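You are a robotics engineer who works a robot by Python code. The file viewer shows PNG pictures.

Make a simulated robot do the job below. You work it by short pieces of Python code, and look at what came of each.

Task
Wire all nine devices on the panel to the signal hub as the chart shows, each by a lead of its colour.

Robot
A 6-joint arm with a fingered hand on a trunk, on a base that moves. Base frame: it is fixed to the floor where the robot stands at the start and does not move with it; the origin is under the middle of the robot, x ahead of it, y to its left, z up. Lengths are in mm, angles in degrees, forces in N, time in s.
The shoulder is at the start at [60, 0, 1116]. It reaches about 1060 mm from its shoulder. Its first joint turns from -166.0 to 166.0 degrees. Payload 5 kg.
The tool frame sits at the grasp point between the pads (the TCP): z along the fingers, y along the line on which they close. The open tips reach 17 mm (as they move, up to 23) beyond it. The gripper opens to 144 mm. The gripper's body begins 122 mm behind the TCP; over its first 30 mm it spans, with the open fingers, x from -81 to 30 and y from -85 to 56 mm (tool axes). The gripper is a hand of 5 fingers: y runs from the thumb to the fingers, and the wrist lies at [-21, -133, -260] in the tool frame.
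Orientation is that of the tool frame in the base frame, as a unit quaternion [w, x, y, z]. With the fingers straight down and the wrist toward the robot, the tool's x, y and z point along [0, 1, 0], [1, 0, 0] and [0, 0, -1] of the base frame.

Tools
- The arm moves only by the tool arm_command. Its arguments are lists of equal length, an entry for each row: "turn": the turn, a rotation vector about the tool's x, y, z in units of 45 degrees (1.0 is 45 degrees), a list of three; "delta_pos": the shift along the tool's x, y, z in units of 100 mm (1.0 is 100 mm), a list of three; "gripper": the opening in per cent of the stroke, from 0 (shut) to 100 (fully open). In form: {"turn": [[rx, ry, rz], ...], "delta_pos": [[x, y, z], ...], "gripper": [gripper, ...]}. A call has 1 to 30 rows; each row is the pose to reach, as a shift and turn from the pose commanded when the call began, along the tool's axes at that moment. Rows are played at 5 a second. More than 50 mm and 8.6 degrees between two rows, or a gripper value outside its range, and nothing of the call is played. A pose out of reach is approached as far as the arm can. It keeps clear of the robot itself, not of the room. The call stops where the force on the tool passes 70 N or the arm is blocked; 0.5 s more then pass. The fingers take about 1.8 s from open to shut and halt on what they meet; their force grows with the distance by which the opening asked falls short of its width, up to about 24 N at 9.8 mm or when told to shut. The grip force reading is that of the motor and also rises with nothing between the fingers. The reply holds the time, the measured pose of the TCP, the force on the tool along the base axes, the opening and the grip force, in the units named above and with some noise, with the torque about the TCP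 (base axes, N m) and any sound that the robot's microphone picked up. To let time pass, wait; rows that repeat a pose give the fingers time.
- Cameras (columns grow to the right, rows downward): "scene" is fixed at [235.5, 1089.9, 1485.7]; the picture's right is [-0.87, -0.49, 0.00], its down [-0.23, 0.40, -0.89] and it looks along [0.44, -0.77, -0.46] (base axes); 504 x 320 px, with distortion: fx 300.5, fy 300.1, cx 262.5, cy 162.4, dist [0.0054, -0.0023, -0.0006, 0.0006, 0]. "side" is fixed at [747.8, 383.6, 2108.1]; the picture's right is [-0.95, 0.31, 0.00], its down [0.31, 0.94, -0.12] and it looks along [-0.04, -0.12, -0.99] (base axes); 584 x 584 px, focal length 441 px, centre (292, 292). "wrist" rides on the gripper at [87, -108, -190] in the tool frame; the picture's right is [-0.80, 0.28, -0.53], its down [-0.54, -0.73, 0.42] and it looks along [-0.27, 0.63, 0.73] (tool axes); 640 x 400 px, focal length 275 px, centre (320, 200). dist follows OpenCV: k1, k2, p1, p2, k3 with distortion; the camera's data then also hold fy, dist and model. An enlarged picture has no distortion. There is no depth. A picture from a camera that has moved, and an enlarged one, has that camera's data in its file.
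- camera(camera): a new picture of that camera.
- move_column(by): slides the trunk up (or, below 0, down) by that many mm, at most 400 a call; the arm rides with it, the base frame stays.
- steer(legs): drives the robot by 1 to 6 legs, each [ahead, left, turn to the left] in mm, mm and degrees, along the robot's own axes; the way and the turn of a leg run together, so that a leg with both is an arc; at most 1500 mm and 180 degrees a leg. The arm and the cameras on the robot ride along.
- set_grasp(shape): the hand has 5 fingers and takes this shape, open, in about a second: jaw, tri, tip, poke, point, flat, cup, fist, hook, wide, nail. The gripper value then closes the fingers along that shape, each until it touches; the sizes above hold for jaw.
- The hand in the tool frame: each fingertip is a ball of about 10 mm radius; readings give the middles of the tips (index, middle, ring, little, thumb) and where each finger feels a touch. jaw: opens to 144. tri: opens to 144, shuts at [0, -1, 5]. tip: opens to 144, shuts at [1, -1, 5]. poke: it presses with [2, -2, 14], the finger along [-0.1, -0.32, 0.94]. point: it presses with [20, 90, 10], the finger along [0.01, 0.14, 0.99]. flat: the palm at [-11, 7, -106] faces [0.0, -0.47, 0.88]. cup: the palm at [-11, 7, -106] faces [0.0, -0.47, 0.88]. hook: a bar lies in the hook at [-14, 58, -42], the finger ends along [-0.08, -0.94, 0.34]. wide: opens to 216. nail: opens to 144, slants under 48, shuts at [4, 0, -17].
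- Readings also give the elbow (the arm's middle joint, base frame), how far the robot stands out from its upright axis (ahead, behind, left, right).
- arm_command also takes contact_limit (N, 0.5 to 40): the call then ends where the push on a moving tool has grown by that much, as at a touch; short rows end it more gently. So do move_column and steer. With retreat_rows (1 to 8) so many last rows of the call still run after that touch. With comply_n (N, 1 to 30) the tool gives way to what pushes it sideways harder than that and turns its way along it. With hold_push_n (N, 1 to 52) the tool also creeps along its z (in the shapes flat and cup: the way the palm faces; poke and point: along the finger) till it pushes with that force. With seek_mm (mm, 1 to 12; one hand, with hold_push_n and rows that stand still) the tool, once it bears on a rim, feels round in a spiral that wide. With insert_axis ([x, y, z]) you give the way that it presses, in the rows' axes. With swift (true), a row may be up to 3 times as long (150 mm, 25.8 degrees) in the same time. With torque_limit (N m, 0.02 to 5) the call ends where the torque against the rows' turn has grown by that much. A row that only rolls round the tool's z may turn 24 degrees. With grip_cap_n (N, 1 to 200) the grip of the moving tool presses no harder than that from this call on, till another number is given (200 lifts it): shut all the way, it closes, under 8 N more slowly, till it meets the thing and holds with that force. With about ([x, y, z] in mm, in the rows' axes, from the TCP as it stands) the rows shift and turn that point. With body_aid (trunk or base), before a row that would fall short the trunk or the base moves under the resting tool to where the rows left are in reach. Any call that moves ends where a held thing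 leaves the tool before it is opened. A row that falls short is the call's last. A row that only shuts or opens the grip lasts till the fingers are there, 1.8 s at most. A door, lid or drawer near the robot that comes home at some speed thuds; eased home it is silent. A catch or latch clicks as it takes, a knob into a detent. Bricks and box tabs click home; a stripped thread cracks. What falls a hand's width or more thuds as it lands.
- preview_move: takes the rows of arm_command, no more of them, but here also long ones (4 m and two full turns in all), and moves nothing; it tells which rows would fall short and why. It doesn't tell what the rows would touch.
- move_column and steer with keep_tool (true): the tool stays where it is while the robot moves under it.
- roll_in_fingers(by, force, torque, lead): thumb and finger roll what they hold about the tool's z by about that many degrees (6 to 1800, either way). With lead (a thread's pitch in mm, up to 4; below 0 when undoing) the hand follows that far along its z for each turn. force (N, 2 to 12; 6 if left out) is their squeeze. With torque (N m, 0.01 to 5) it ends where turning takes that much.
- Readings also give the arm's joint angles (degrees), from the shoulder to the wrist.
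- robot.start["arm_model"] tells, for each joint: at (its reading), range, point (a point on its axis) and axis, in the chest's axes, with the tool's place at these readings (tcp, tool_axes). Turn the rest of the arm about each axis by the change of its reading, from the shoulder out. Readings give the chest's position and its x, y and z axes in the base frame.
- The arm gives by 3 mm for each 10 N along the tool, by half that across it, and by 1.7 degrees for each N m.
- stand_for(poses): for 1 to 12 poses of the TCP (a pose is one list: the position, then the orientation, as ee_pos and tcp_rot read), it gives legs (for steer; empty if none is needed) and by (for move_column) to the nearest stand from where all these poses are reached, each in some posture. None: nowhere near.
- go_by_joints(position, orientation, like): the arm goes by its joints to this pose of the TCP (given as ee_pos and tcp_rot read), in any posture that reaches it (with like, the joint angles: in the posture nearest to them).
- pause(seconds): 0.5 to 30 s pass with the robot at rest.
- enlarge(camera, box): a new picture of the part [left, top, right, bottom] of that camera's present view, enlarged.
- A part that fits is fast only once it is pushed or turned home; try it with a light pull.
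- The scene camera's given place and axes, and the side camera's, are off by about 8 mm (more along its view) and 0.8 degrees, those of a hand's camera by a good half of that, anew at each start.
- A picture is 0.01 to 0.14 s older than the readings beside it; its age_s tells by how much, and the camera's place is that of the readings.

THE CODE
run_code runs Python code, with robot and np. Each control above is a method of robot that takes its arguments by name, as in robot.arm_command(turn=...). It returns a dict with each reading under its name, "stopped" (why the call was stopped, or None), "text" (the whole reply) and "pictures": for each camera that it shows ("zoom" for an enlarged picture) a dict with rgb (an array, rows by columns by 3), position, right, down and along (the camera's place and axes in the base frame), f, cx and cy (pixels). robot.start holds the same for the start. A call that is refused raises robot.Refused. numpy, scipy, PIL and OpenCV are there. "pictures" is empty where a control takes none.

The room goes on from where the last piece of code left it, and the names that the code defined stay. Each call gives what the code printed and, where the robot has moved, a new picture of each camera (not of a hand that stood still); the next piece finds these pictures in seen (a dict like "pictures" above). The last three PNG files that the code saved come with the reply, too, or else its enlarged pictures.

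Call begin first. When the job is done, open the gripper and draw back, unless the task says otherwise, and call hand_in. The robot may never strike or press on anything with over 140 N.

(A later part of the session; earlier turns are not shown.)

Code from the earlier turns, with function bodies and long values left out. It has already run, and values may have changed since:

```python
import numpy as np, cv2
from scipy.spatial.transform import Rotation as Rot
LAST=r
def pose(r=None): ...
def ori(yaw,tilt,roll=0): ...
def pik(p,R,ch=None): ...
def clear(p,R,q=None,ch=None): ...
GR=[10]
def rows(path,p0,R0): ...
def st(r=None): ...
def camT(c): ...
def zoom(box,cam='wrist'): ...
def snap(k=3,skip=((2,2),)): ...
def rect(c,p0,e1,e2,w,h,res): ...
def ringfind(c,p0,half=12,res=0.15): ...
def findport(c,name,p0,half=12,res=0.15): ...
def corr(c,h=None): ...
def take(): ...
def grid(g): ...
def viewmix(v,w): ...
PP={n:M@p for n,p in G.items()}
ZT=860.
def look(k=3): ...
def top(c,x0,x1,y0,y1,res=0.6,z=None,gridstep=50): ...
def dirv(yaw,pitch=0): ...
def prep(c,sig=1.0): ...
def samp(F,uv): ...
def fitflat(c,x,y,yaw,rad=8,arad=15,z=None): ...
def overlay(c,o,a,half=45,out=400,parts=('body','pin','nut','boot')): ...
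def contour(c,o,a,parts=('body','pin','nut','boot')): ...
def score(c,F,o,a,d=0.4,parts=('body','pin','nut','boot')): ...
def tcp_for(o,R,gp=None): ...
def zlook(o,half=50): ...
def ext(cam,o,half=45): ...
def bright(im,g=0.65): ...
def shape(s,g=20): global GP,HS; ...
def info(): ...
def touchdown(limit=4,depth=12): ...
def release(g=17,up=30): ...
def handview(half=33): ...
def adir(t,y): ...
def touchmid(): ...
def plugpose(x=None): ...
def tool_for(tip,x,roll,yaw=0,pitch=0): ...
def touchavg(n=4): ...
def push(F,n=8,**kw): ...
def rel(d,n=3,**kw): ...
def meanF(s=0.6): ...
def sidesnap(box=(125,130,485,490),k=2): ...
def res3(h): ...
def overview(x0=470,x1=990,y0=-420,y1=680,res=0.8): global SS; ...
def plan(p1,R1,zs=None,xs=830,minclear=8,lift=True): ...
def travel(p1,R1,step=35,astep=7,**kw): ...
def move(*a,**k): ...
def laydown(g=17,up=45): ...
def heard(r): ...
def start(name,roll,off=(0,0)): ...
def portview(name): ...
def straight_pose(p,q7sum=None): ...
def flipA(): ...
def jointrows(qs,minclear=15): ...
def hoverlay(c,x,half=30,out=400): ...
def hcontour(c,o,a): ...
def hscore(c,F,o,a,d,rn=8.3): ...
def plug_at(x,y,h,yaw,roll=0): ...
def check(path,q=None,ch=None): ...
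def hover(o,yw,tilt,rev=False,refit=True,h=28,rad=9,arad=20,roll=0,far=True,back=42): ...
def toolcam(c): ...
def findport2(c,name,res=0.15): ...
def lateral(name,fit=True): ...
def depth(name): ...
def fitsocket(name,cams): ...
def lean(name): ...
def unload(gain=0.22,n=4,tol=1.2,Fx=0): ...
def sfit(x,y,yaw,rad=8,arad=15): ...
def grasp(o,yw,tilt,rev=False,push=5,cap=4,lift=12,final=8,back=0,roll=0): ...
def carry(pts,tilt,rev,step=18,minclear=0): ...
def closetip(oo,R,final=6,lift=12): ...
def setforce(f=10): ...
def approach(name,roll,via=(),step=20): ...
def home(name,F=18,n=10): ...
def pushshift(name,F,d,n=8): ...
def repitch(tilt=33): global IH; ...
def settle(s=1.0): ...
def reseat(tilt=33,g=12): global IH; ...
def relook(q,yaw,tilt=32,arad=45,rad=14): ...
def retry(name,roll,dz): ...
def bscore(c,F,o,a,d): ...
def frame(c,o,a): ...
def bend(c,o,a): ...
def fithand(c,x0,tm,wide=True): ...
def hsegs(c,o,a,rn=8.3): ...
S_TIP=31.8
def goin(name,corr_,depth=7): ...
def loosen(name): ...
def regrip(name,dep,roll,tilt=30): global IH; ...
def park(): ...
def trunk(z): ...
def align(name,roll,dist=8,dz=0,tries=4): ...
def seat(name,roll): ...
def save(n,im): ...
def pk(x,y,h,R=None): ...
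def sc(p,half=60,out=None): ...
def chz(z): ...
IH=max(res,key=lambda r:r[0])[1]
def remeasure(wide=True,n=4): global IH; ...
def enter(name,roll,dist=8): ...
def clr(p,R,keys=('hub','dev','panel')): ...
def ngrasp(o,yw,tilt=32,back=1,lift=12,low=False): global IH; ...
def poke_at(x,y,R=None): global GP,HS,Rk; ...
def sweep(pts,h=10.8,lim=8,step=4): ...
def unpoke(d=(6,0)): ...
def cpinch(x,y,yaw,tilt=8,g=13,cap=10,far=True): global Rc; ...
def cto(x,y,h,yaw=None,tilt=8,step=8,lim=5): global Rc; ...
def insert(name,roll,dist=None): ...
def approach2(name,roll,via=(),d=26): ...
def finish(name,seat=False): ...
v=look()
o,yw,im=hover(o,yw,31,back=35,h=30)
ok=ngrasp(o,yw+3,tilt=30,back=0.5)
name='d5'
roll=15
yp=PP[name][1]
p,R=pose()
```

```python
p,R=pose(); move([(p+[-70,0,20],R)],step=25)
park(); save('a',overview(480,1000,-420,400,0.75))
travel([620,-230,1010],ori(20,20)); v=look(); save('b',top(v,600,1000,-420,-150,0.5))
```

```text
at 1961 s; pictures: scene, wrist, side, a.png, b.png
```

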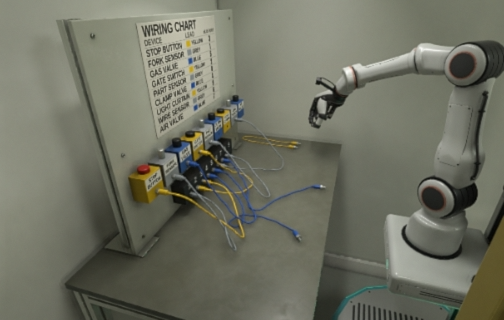

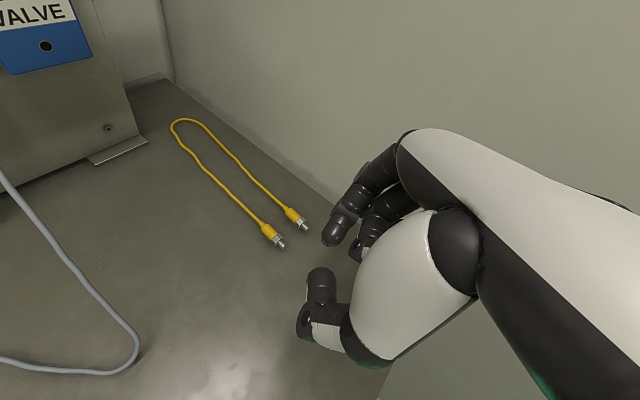

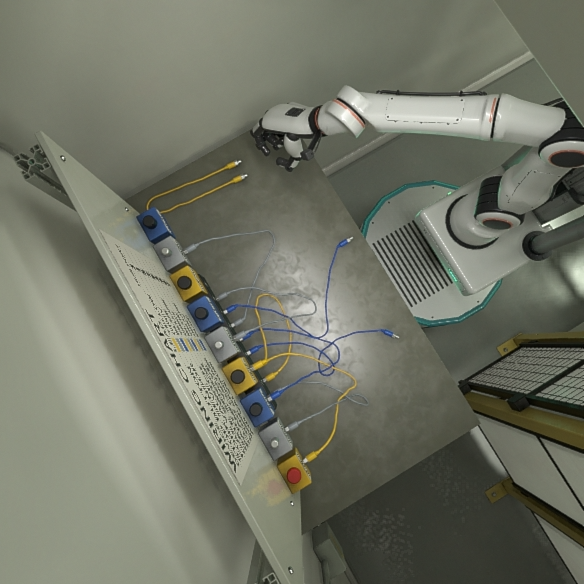

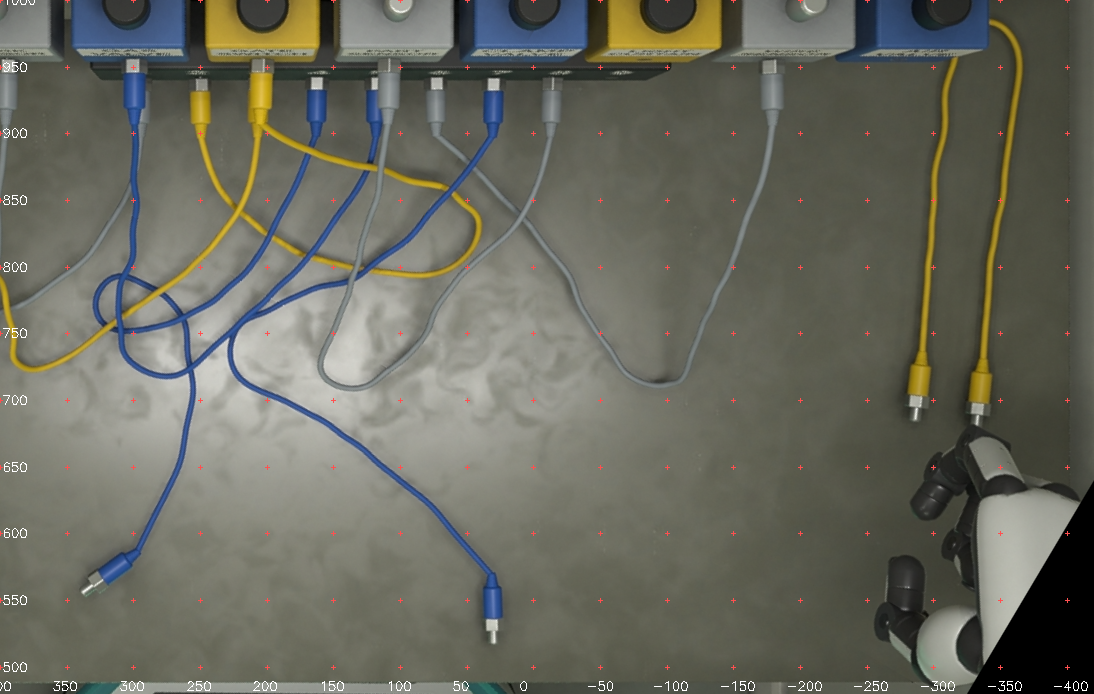

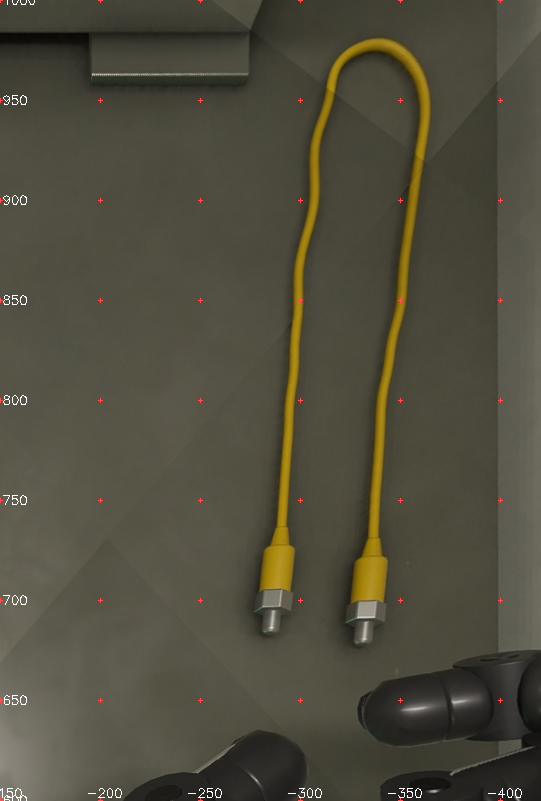

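```python
o,yw,_=fitflat(v,717,-289,176,6,15); print(o,yw)
shape('tip',17)
o,yw,im=hover(o,yw,6,rev=True,back=35,h=30)
save('b',im); st()
ok=grasp(o,yw,6,rev=True,final=6,lift=8); print(ok)
save('a',bright(handview(45)['rgb']))
```

```text
[ 715.35 -288.05  867.5 ] 174.17912219103493
fit [ 715.12 -289.98  867.5 ] 173.8 1.3
t 1969.7 p [ 678.3 -286.7  901.7] F [-0.4 -0.1 -0.5] w 24.7 gf 0.1 q [33, 24, 0, 92, -57, 56, 74]
pinch centre [ 714.94 -290.6   871.04] err [0.11 0.64] [[4.0, 24.2, 17.3], None, None, None, None]
  w 5.8 gf 6.2 touch [[1.4, 6.3, 8.7], None, None, None, [-0.2, -7.1, 6.2]] meanF [-0.   0.  -0.4] snd []
True
at 1981 s; pictures: scene, wrist, side, b.png, a.png
```

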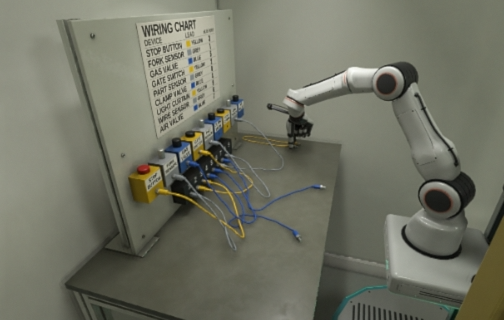

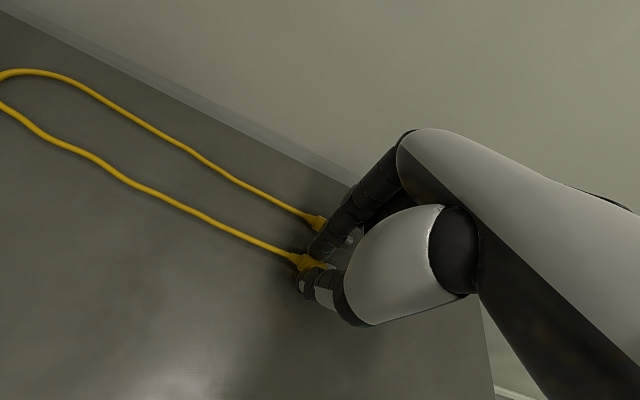

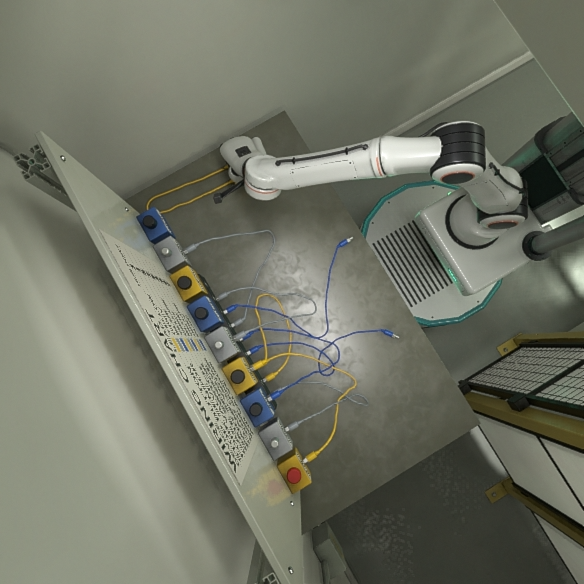

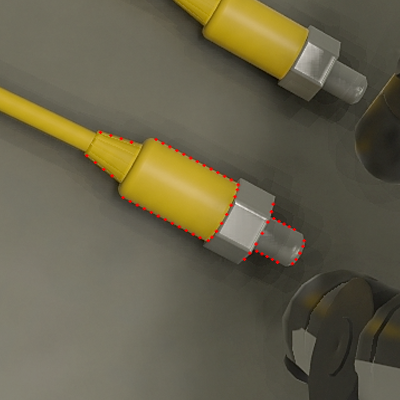

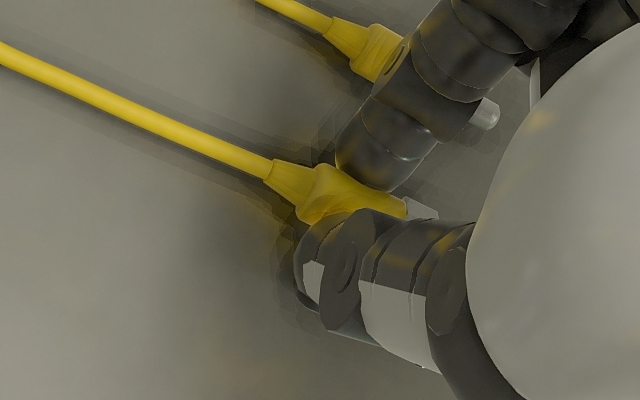

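```python
ims=[]
for Ps in (((695,-250,19,165),(665,-200,19,150)),((635,-150,19,128),),((615,-110,19,112),)):
    carry(Ps,6,True,step=8,minclear=-5); settle(0.5); ims.append(sc([740,-250,870],170))
save('b',np.vstack(ims))
```

```text
w 5.1 gf 6.5 touch [[0.4, 6.6, 7.4], None, None, None, [-0.6, -6.6, 8.5]] meanF None snd []
  w 4.7 gf 5.6 touch [[1.4, 6.1, 8.3], None, None, None, [0.1, -5.9, 7.6]] meanF None snd []
  w 4.7 gf 6.0 touch [[1.2, 6.5, 8.8], None, None, None, [-0.3, -5.9, 8.5]] meanF None snd []
at 1992 s; pictures: scene, wrist, side, b.png
```

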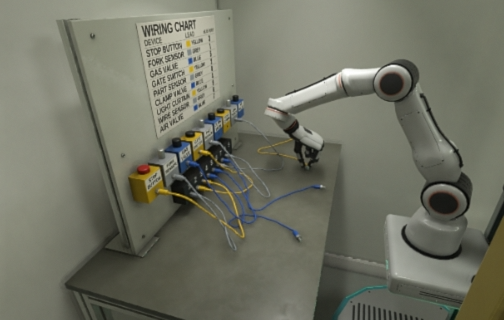

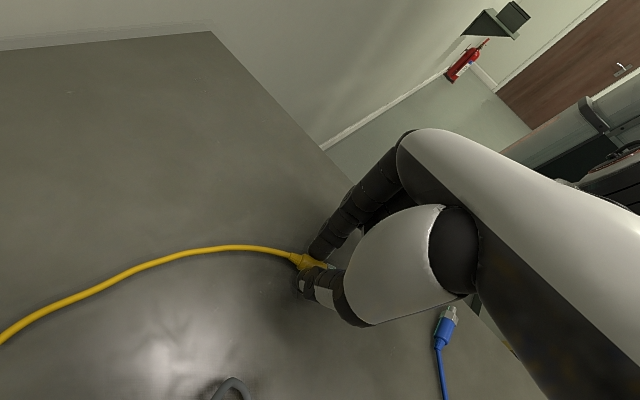

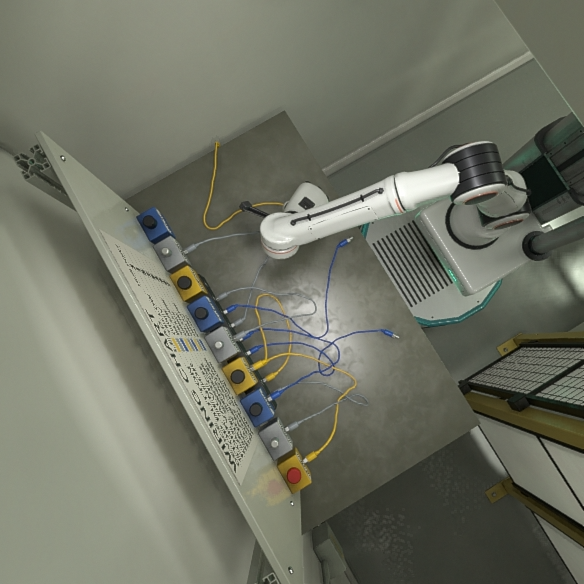

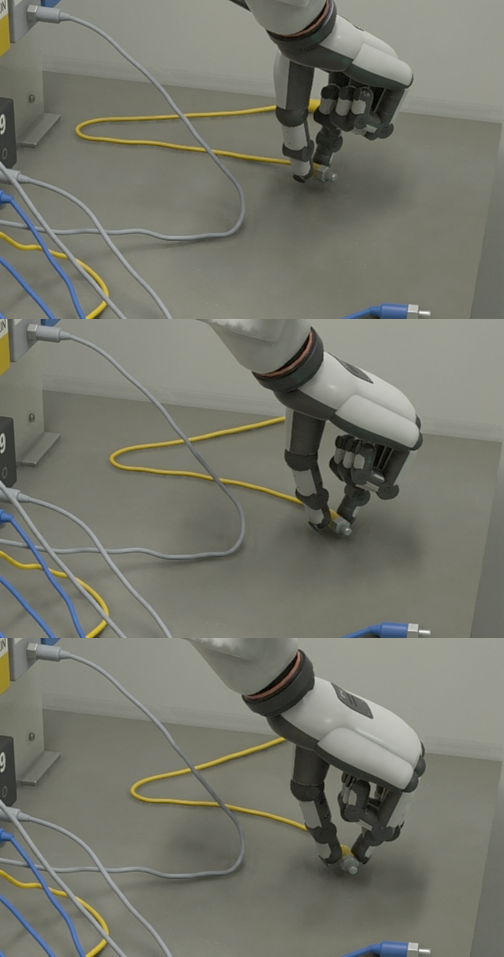

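```python
save('a',bright(ext('side',np.array([740,-390,860.]),90)['rgb']))
save('b',sc([740,-390,860],80))
save('c',overview(520,960,-470,100,0.7)); info()
```

```text
w 4.7 gf 6.0 touch [[0.8, 6.6, 9.1], None, None, None, [0.5, -6.5, 7.9]] meanF [-0.4  0.  -0.6] snd []
at 1992 s; pictures: a.png, b.png, c.png
```

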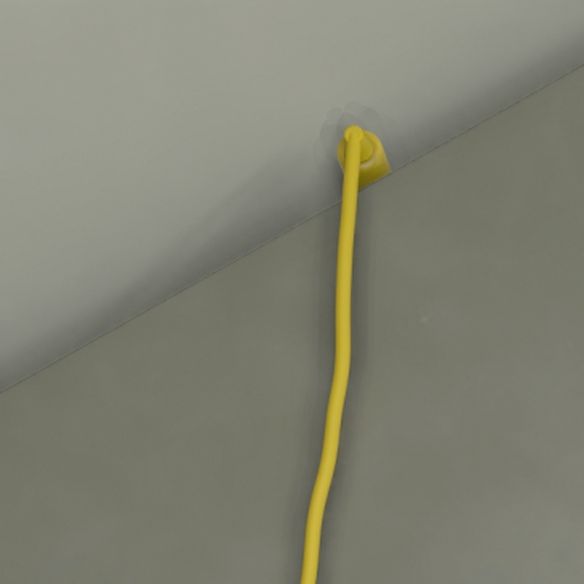

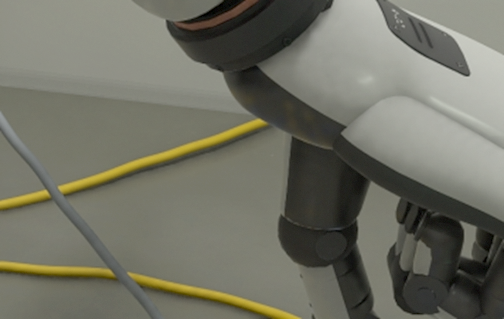

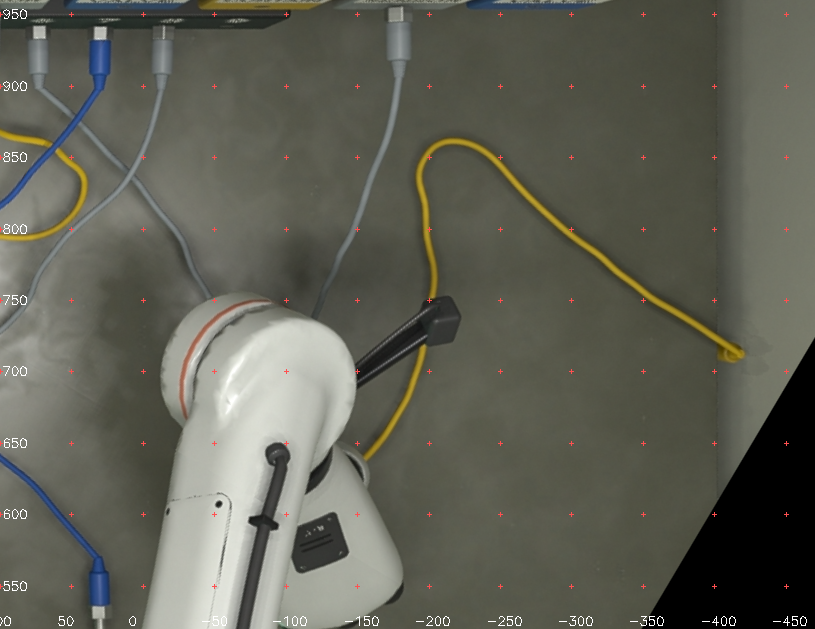

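```python
ims=[]
for Ps in (((605,-30,21,118),(598,50,22,112)),((598,130,22,106),),((598,205,21,103),)):
    carry(Ps,6,True,step=8,minclear=-5); settle(0.5); ims.append(sc([700,-230,870],200))
    t=LAST.get('touch')
    if not (t and t[0] and t[4]): print('lost'); break
save('b',np.vstack(ims)); save('c',overview(500,960,-450,340,0.8))
```

```text
w 5.5 gf 6.0 touch [[0.8, 6.2, 8.3], None, None, None, [-0.1, -7.4, 6.9]] meanF None snd []
  w 5.5 gf 6.3 touch [[1.1, 5.8, 7.6], None, None, None, [0.2, -7.2, 7.1]] meanF None snd []
STOPPED stopped in row 8: the held thing left the tool; the commanded pose is now the measured one
  w 0.2 gf 4.9 touch None meanF None snd []
lost
at 2003 s; pictures: scene, wrist, side, b.png, c.png
```

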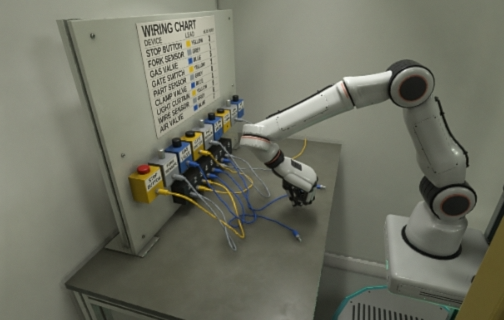

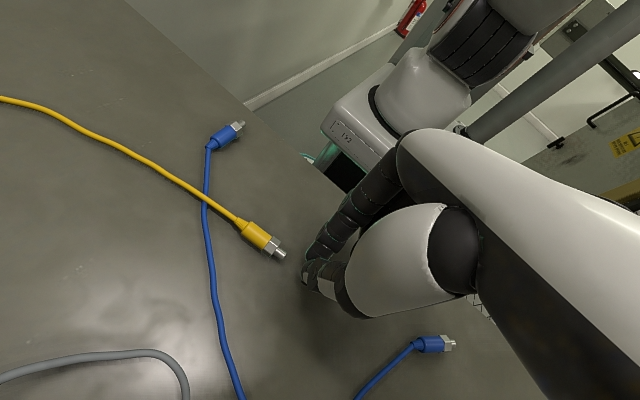

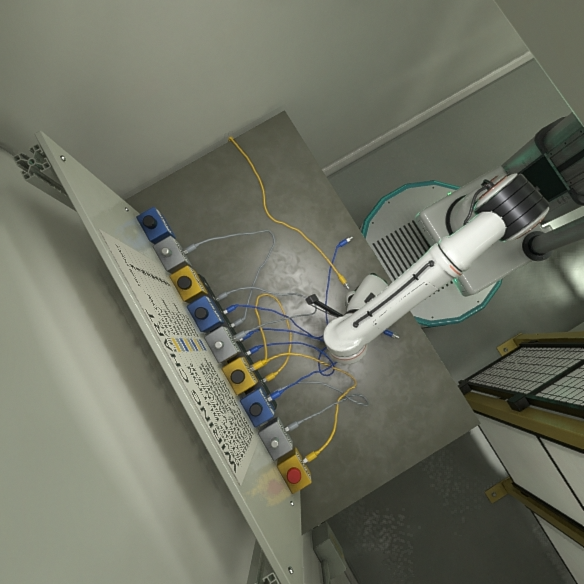

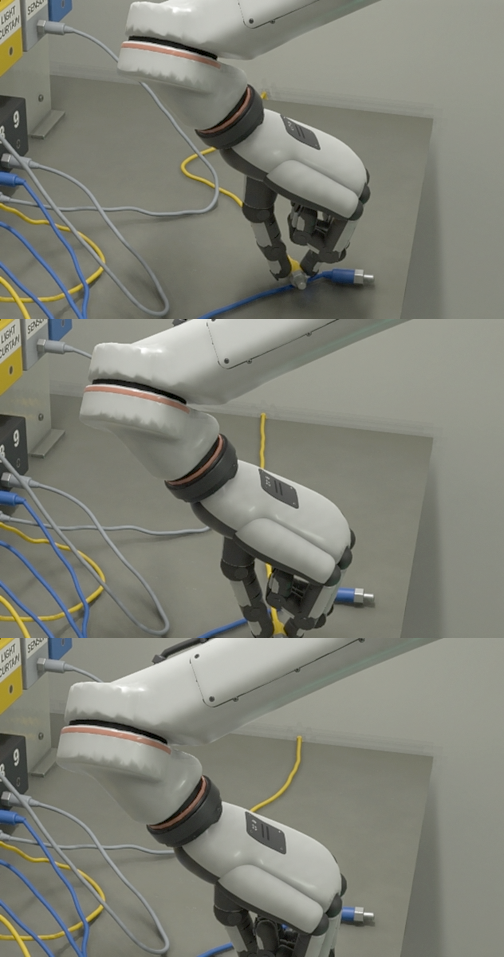

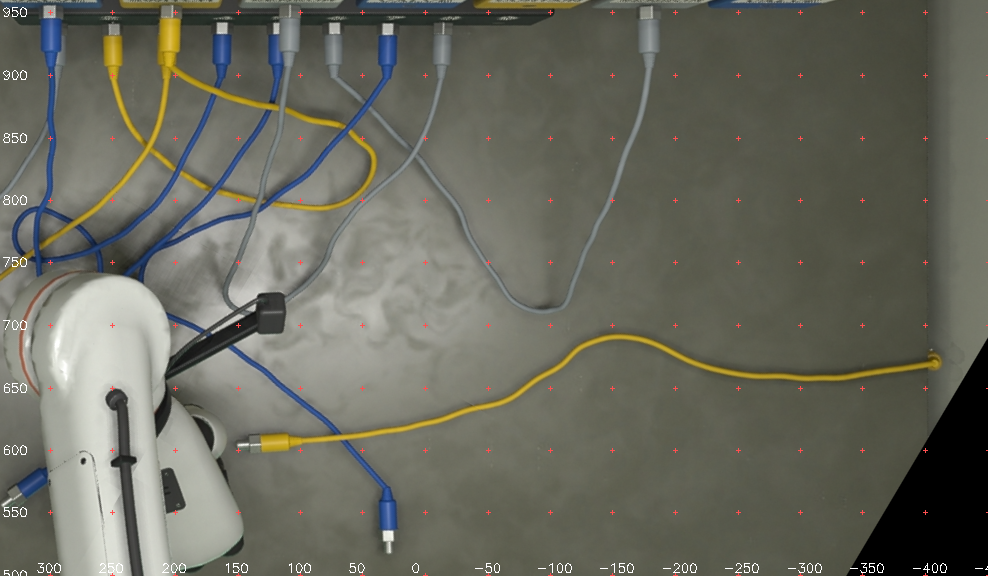

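```python
p,R=pose(); move([(p+[0,0,90],R)],step=20,force=True)
GR[0]=15
travel([620,0,990],ori(-30,20)); travel([620,-270,960],ori(-50,25)); settle(0.8)
c=zlook(np.array([670,-405,860.]),55); save('a',bright(c['rgb']))
save('b',np.hstack([cv2.resize(sc([670,-400,860],50),(630,400)),cv2.resize(bright(ext('side',np.array([670,-395,860.]),45)['rgb']),(400,400))])); print(c['position'])
```

```text
[ 701.76 -205.48 1173.82]
at 2010 s; pictures: scene, wrist, side, a.png, b.png
```

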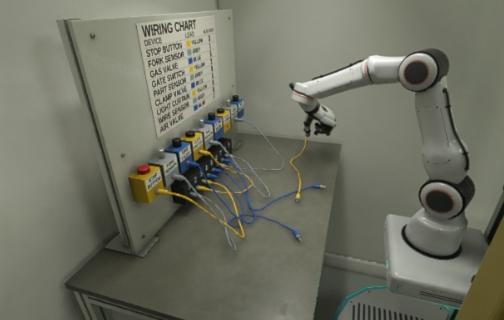

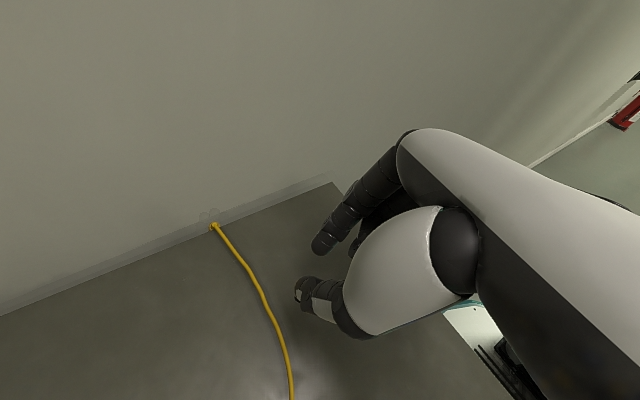

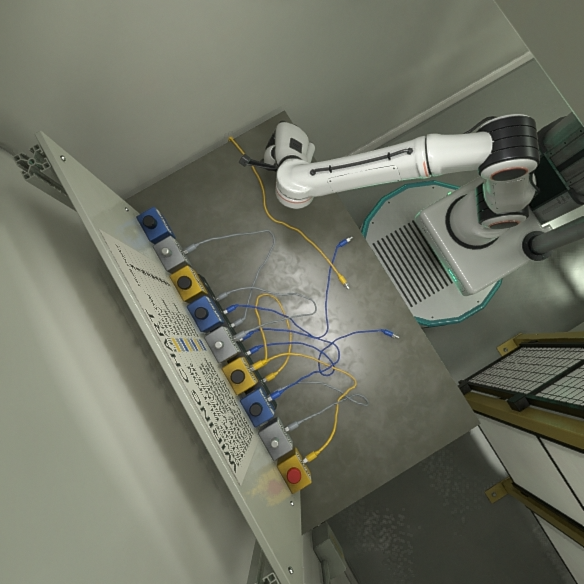

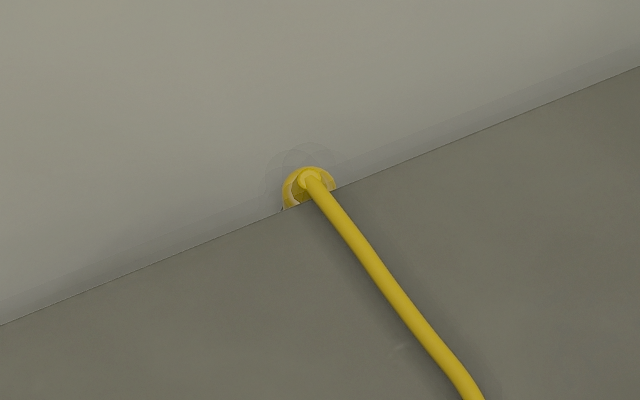

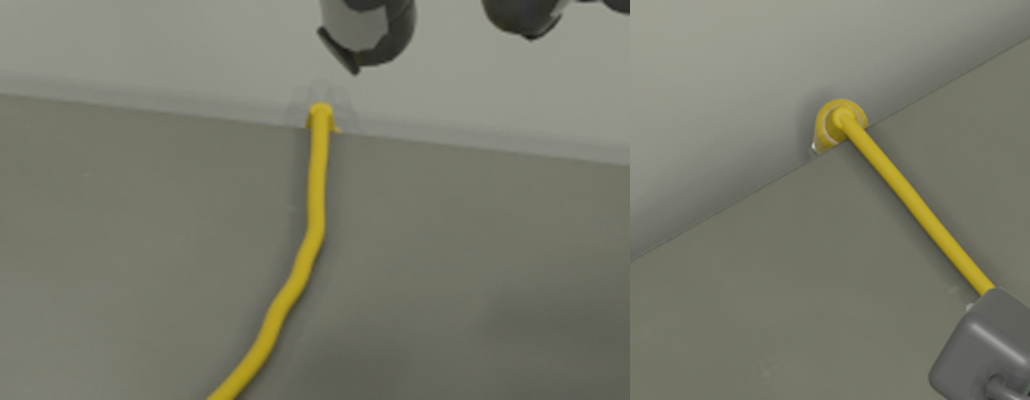

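```python
travel([620,-100,990],ori(20,20))
shape('nail',15)
o,yw=sfit(606,119,93)
o,yw,im=hover(o,yw,31,back=35,h=30)
save('b',im); st()
ok=ngrasp(o,yw,tilt=31,back=0.5); print(ok)
if ok:
    print(setforce()); save('a',remeasure(n=3))
def plug_at(x,y,h,yaw,roll=0,pitch=0): return tool_for(np.array([x,y,ZT+h])+dirv(yaw,pitch)*S_TIP,IH,roll,yaw,pitch)
print(dirv(0,30))
for P in [(630,60,120,70,0,0),(650,-50,300,20,10,10),(660,-170,420,0,10,25),(665,-280,510,-10,10,35),(665,-290,640,-10,10,35),(665,-290,640,-20,10,20)]:
    print(P,pik(*plug_at(*P)),clear(*plug_at(*P)))
```

```text
sfit [606.43 120.65 867.5 ] 93.8 0.79
fit [605.94 120.52 867.5 ] 94.5 1.21
t 2024.2 p [609.6  93.4 881.9] F [-0.3  0.8 -0.2] w 22.4 gf 0.1 q [36, 5, 0, 129, 46, 61, -89]
pinch centre [608.81 119.63 871.89] err [-0.61 -2.79] None
  w 6.7 gf 20.1 touch [[2.5, 6.0, -14.7], None, None, None, [2.3, -8.5, -14.8]] meanF [-0.3  0.1 -0. ] snd []
True
10.4
  bend -6.9 +- 1.3 k 1.0 in hand [  1.85  -1.58 -12.31  34.42  -4.84] 0.93 touch [  2.5   -0.9  -14.65] 14.6 w 6.7 10.0
[0.87 0.   0.5 ]
(630, 60, 120, 70, 0, 0) [([35, -12, 134, 50, 45, -55], 13), ([35, -12, 134, -106, -45, 149], 13)] (115.1, 'table', 10)
(650, -50, 300, 20, 10, 10) [([33, -21, 116, -1, 44, 42], 31), ([33, -21, 116, -158, -44, -115], 6)] (272.2, 'dev', 0)
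(660, -170, 420, 0, 10, 25) [([40, -16, 103, -5, 40, 63], 44), ([40, -16, 103, -164, -40, -96], 0)] (179.3, 'wall', 1)
(665, -280, 510, -10, 10, 35) [([47, -6, 86, -4, 38, 71], 61), ([47, -6, 86, -165, -38, -90], -1)] (77.8, 'wall', 1)
(665, -290, 640, -10, 10, 35) [([48, 6, 53, -12, 63, 65], 51), ([48, 6, 53, -158, -63, -81], 6)] (67.8, 'wall', 1)
(665, -290, 640, -20, 10, 20) [] (77.0, 'wall', 1)
at 2038 s; pictures: scene, wrist, side, b.png, a.png
```

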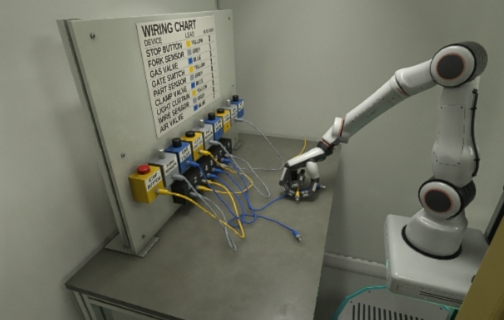

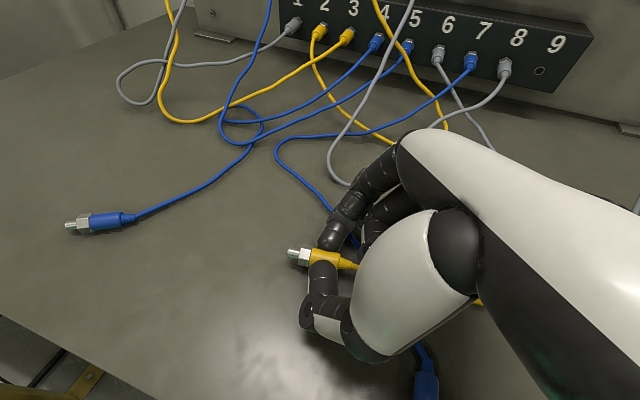

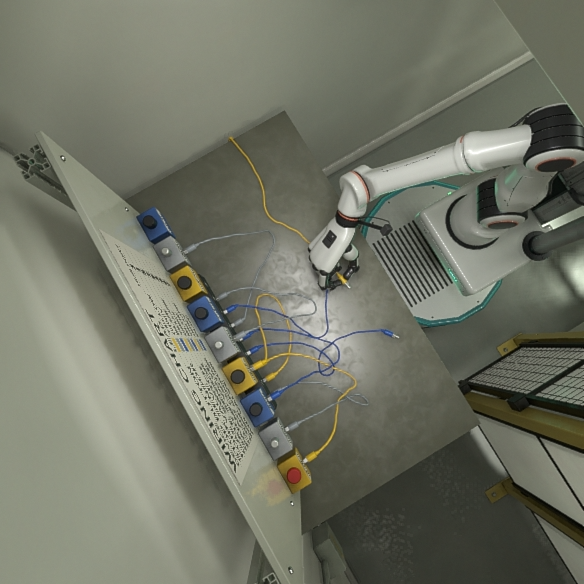

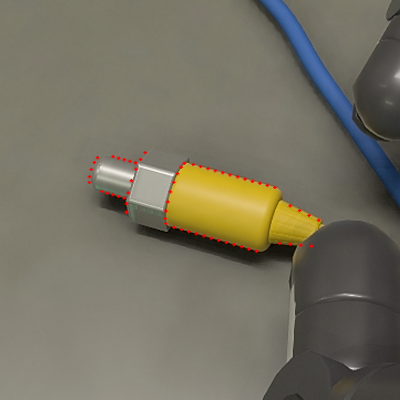

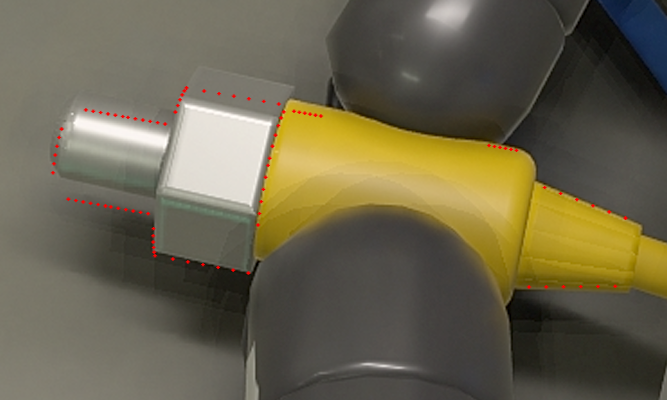

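```python
IH=np.array([2.3,-1.6,-12.3,29.5,-3.5])
p,R=pose(); ims=[]
move([(p+[0,-15,40],R),plug_at(630,50,130,70,0,0),plug_at(650,-55,290,25,10,10)],step=16,astep=5,minclear=0); settle(0.5); info()
move([plug_at(665,-175,410,0,10,30),plug_at(680,-285,490,-5,10,45)],step=16,astep=5,minclear=0); settle(0.8); info(); st()
save('b',np.vstack([sc([670,-330,1080],290),sc([670,-390,880],90)]))
```

```text
w 6.7 gf 9.9 touch [[3.2, 5.8, -14.0], None, None, None, [2.3, -8.3, -15.1]] meanF [-0.1  0.1 -0. ] snd []
  w 5.9 gf 9.7 touch [[2.9, 5.6, -13.3], None, None, None, [1.9, -7.0, -14.9]] meanF [-0.1  0.2 -0.3] snd []
t 2049.7 p [ 690.5 -287.  1344.1] F [ 0.5 -0.2 -1.1] w 5.9 gf 9.7 q [50, -4, 0, 91, 26, 30, 46]
at 2051 s; pictures: scene, wrist, side, b.png
```

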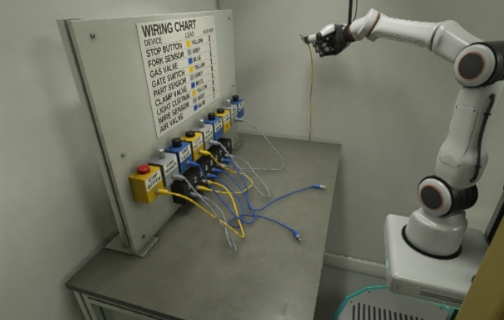

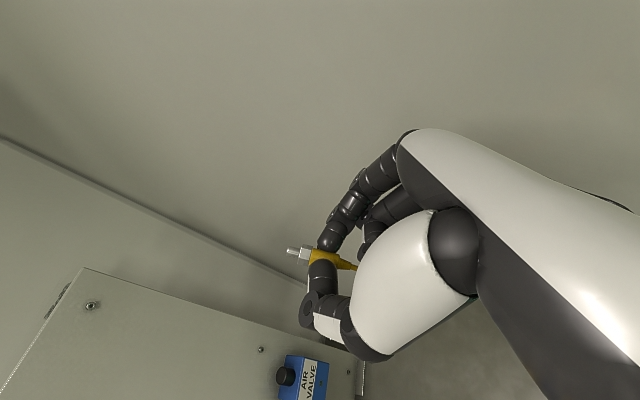

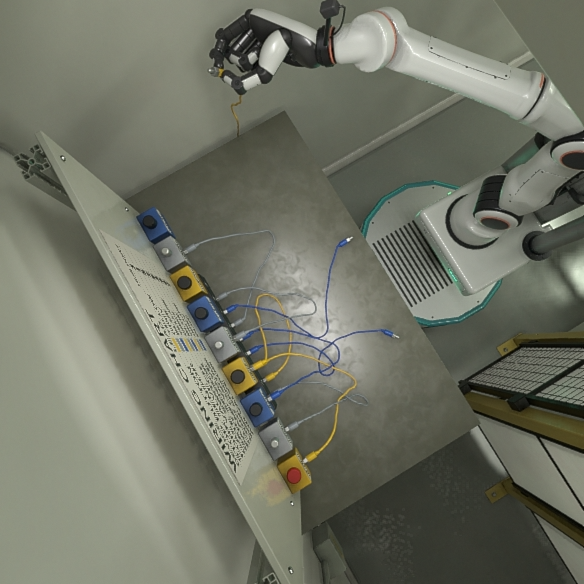

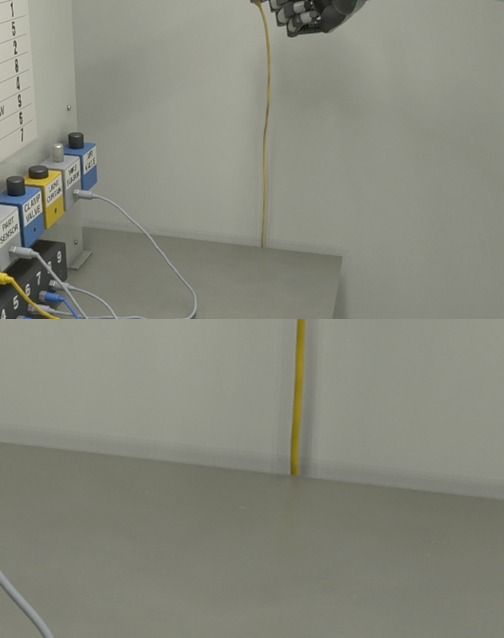

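```python
ims=[]
for P in ((680,-315,540,-5,10,45),(680,-315,590,-5,10,45),(680,-310,630,-5,10,45)):
    r=move([plug_at(*P)],step=4,astep=5,minclear=20,contact_limit=2.5); settle(0.6); info(); ims.append(sc([670,-390,890],90))
    if r['stopped']: break
save('b',np.vstack(ims)); st()
```

```text
w 6.0 gf 10.1 touch [[2.5, 6.2, -14.4], None, None, None, [2.8, -7.5, -14.3]] meanF [ 0.2 -0.2 -0.4] snd []
  w 6.1 gf 10.1 touch [[2.9, 6.1, -13.7], None, None, None, [2.8, -6.8, -13.8]] meanF [-0.1 -0.3 -0.3] snd []
  w 5.9 gf 10.0 touch [[3.5, 6.0, -12.7], None, None, None, [3.0, -7.3, -12.4]] meanF [ 0.1 -0.4 -0.5] snd []
t 2064.7 p [ 689.3 -312.1 1486.6] F [ 0.6 -0.5 -0.5] w 5.9 gf 10.0 q [53, 7, 0, 57, 8, 54, 53]
at 2065 s; pictures: scene, wrist, side, b.png
```

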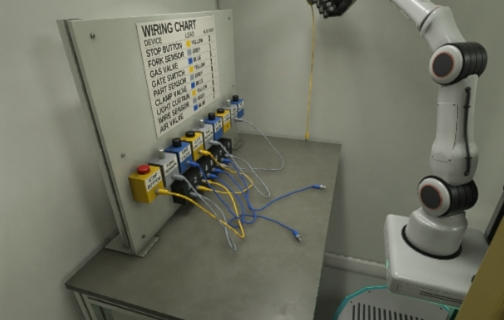

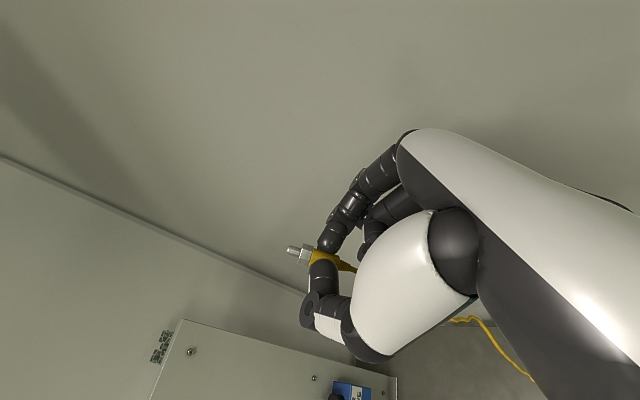

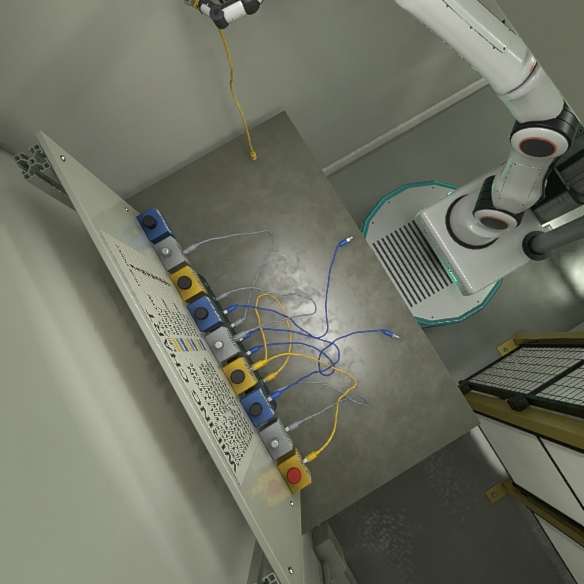

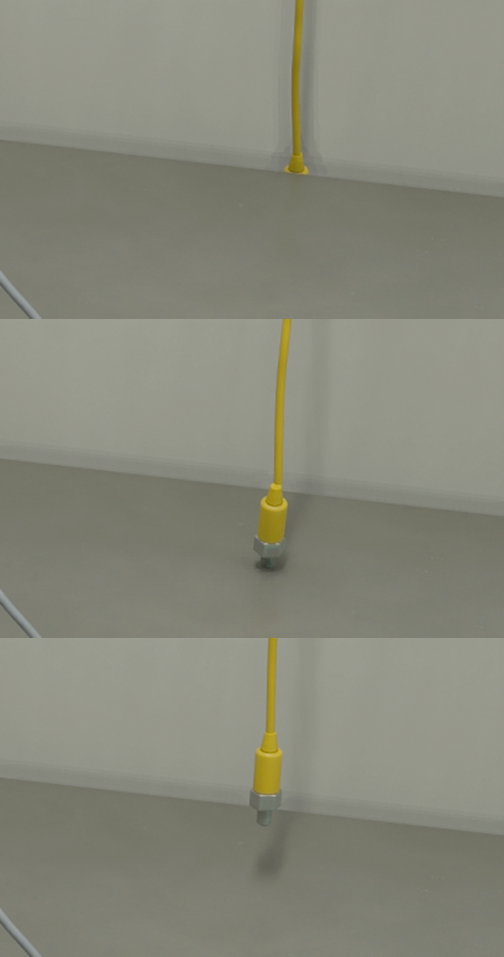

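```python
ims=[]
move([plug_at(640,-80,625,0,10,45)],step=10,astep=5,minclear=20); settle(2.0); info()
move([plug_at(638,-90,590,0,10,45),plug_at(635,-140,560,0,10,42),plug_at(645,-220,490,0,10,35)],step=6,astep=5,minclear=20); settle(0.6); info(); ims.append(sc([650,-150,930],170))
move([plug_at(680,-270,370,0,10,25),plug_at(730,-260,270,0,15,12)],step=8,astep=5,minclear=20); settle(0.6); info(); ims.append(sc([650,-150,930],170))
save('b',np.vstack(ims)); st()
```

```text
w 4.8 gf 10.3 touch [[1.9, 6.2, -10.7], None, None, None, [1.7, -6.9, -12.3]] meanF [ 0.  -0.2 -0.5] snd []
Traceback (most recent call last):
  File "code217", line 3, in <module>
    move([plug_at(638,-90,590,0,10,45),plug_at(635,-140,560,0,10,42),plug_at(645,-220,490,0,10,35)],step=6,astep=5,minclear=20); settle(0.6); info(); ims.append(sc([650,-150,930],170))
    ~~~~^^^^^^^^^^^^^^^^^^^^^^^^^^^^^^^^^^^^^^^^^^^^^^^^^^^^^^^^^^^^^^^^^^^^^^^^^^^^^^^^^^^^^^^^^^^^^^^^^^^^^^^^^^^^^^^^^^^^^^^
  File "code48", line 36, in move
    with contextlib.redirect_stdout(f): r=_move(*a,**k)
                                          ~~~~~^^^^^^^^
  File "code10", line 47, in move
    r=upd(robot.arm_command(**rows(part,p0,R0),gripper=[GR[0]]*len(part),**kw))
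          ~~~~~~~~~~~~~~~~~^^^^^^^^^^^^^^^^^^^^^^^^^^^^^^^^^^^^^^^^^^^^^^^^^^^
Refused: row 1 steps farther than a row can; nothing moved
at 2075 s; pictures: scene, wrist, side
```

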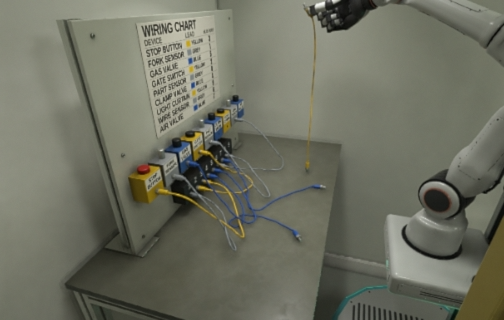

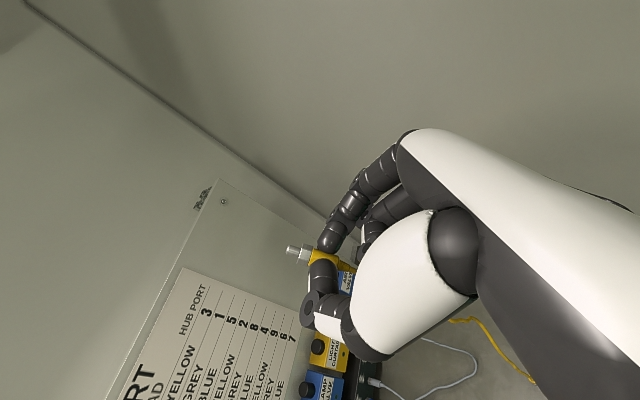

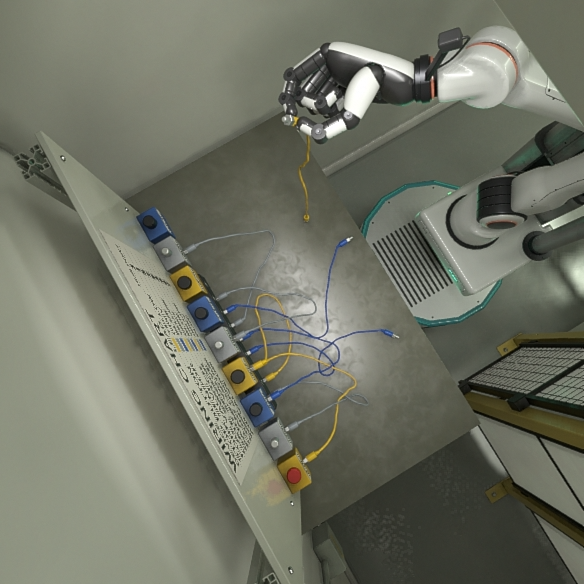

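```python
print(LAST['text']); p,R=pose(); p1,R1=plug_at(640,-80,625,0,10,45); print(p,p1,np.degrees(np.linalg.norm(Rot.from_matrix(R.T@R1).as_rotvec())))
```

```text
clock: 2074.2
ee_pos: [653.4, 62.7, 1453.4]
tcp_rot: [-0.161, 0.791, 0.073, 0.586]
contact_force: [0.2, -1.1, -0.9]
torque: [-0.01, -0.03, 0.0]
gripper_width: 4.8
gripper_force: 10.0
shape: nail
fingertips: [[2.8, 13.4, -14.4], [-11.4, -2.8, -82.7], [-35.5, -5.3, -92.7], [-52.8, -7.7, -100.0], [3.5, -14.7, -18.0]]
touch: [[2.5, 5.1, -11.9], -, -, -, [2.2, -7.1, -11.9]]
joint angles: [35.0, -23.8, 0.0, 92.9, -5.0, 45.7, 70.0]
elbow: [31.3, 242.6, 1337.6]
out of reach, approached as far as the arm can: row 5 (row 5: the arm would meet the robot's body; short by 5.0 mm and 0.0 degrees)
joints allow a turn about the tool's z of: [100.0, 0.0]
trunk travel left (down, up): [-410.0, 180.0]
robot x, y, heading: [69.6, 187.0, 12.3]
stands out: [545.0, 319.0, 319.0, 330.0]
chest position: [70.2, 187.5, 999.6]
chest axes: [[0.9765, 0.2154, -0.0001], [-0.2154, 0.9765, -0.0001], [0.0001, 0.0001, 1.0]]
[ 650.81  -85.48 1453.4 ] [ 651.26  -79.76 1479.32] 0.4316798727008964
at 2075 s; pictures: none, as the robot has not moved
```

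```python
def pv(wps):
    p0,R0=pose(); r=robot.preview_move(**rows(wps,p0,R0),gripper=[GR[0]]*len(wps)); print(r['text'][:400]); return r
W1=[plug_at(655,-125,575,0,10,38),plug_at(675,-210,500,0,10,28)]
W2=[plug_at(700,-265,380,0,10,18),plug_at(740,-260,270,0,15,8)]
pv(W1+W2)
```

```text
every row is in reach
fingertips at the last pose, as now bent (base frame): [[779.0, -105.0, 1131.0], [726.0, -112.0, 1179.0], [701.0, -112.0, 1174.0], [682.0, -113.0, 1169.0], [772.0, -79.0, 1140.0]]
at 2075 s; pictures: scene, wrist, side
```

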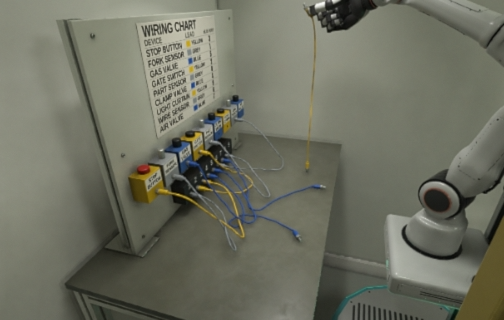

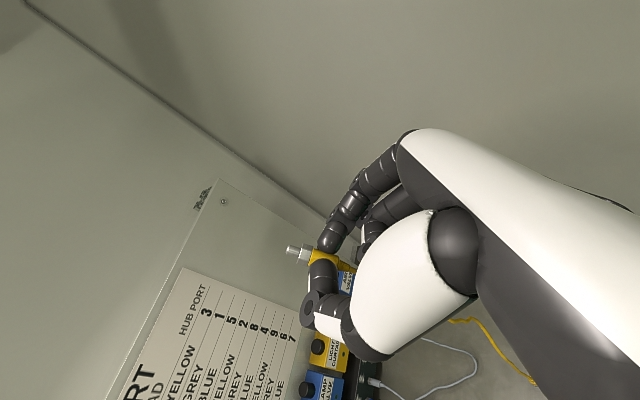

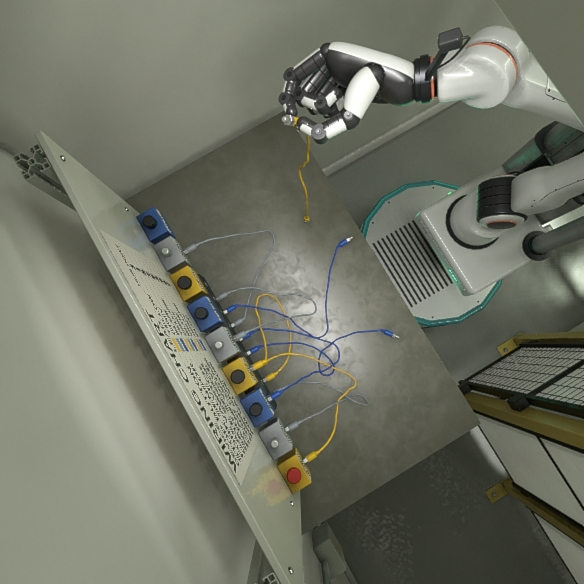

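```python
ims=[]
move(W1,step=7,astep=5,minclear=20); settle(0.6); info(); ims.append(sc([650,-150,930],170))
move(W2,step=9,astep=5,minclear=20); settle(0.6); info(); ims.append(sc([650,-150,930],170))
save('b',np.vstack(ims)); st(); save('a',remeasure(n=3))
```

```text
w 4.8 gf 9.7 touch [[1.7, 6.2, -10.5], None, None, None, [2.2, -6.7, -12.4]] meanF [-0.2  0.3 -0.2] snd []
  w 6.0 gf 4.5 touch [[2.5, 4.2, -10.8], None, None, None, [3.2, -7.4, -13.9]] meanF [ 0.2 -0.  -0.2] snd []
t 2088.9 p [ 744.8 -258.9 1118.6] F [-0.4 -0.4  0.1] w 6.0 gf 4.5 q [40, 13, 0, 82, -16, 54, 55]
  bend 4.7 +- 1.7 k 1.03 in hand [ 1.95 -1.58 -9.61 19.99 -3.57] 0.88 touch [  2.25  -1.05 -11.9 ] 12.1 w 6.0 4.9
at 2090 s; pictures: scene, wrist, side, b.png, a.png
```

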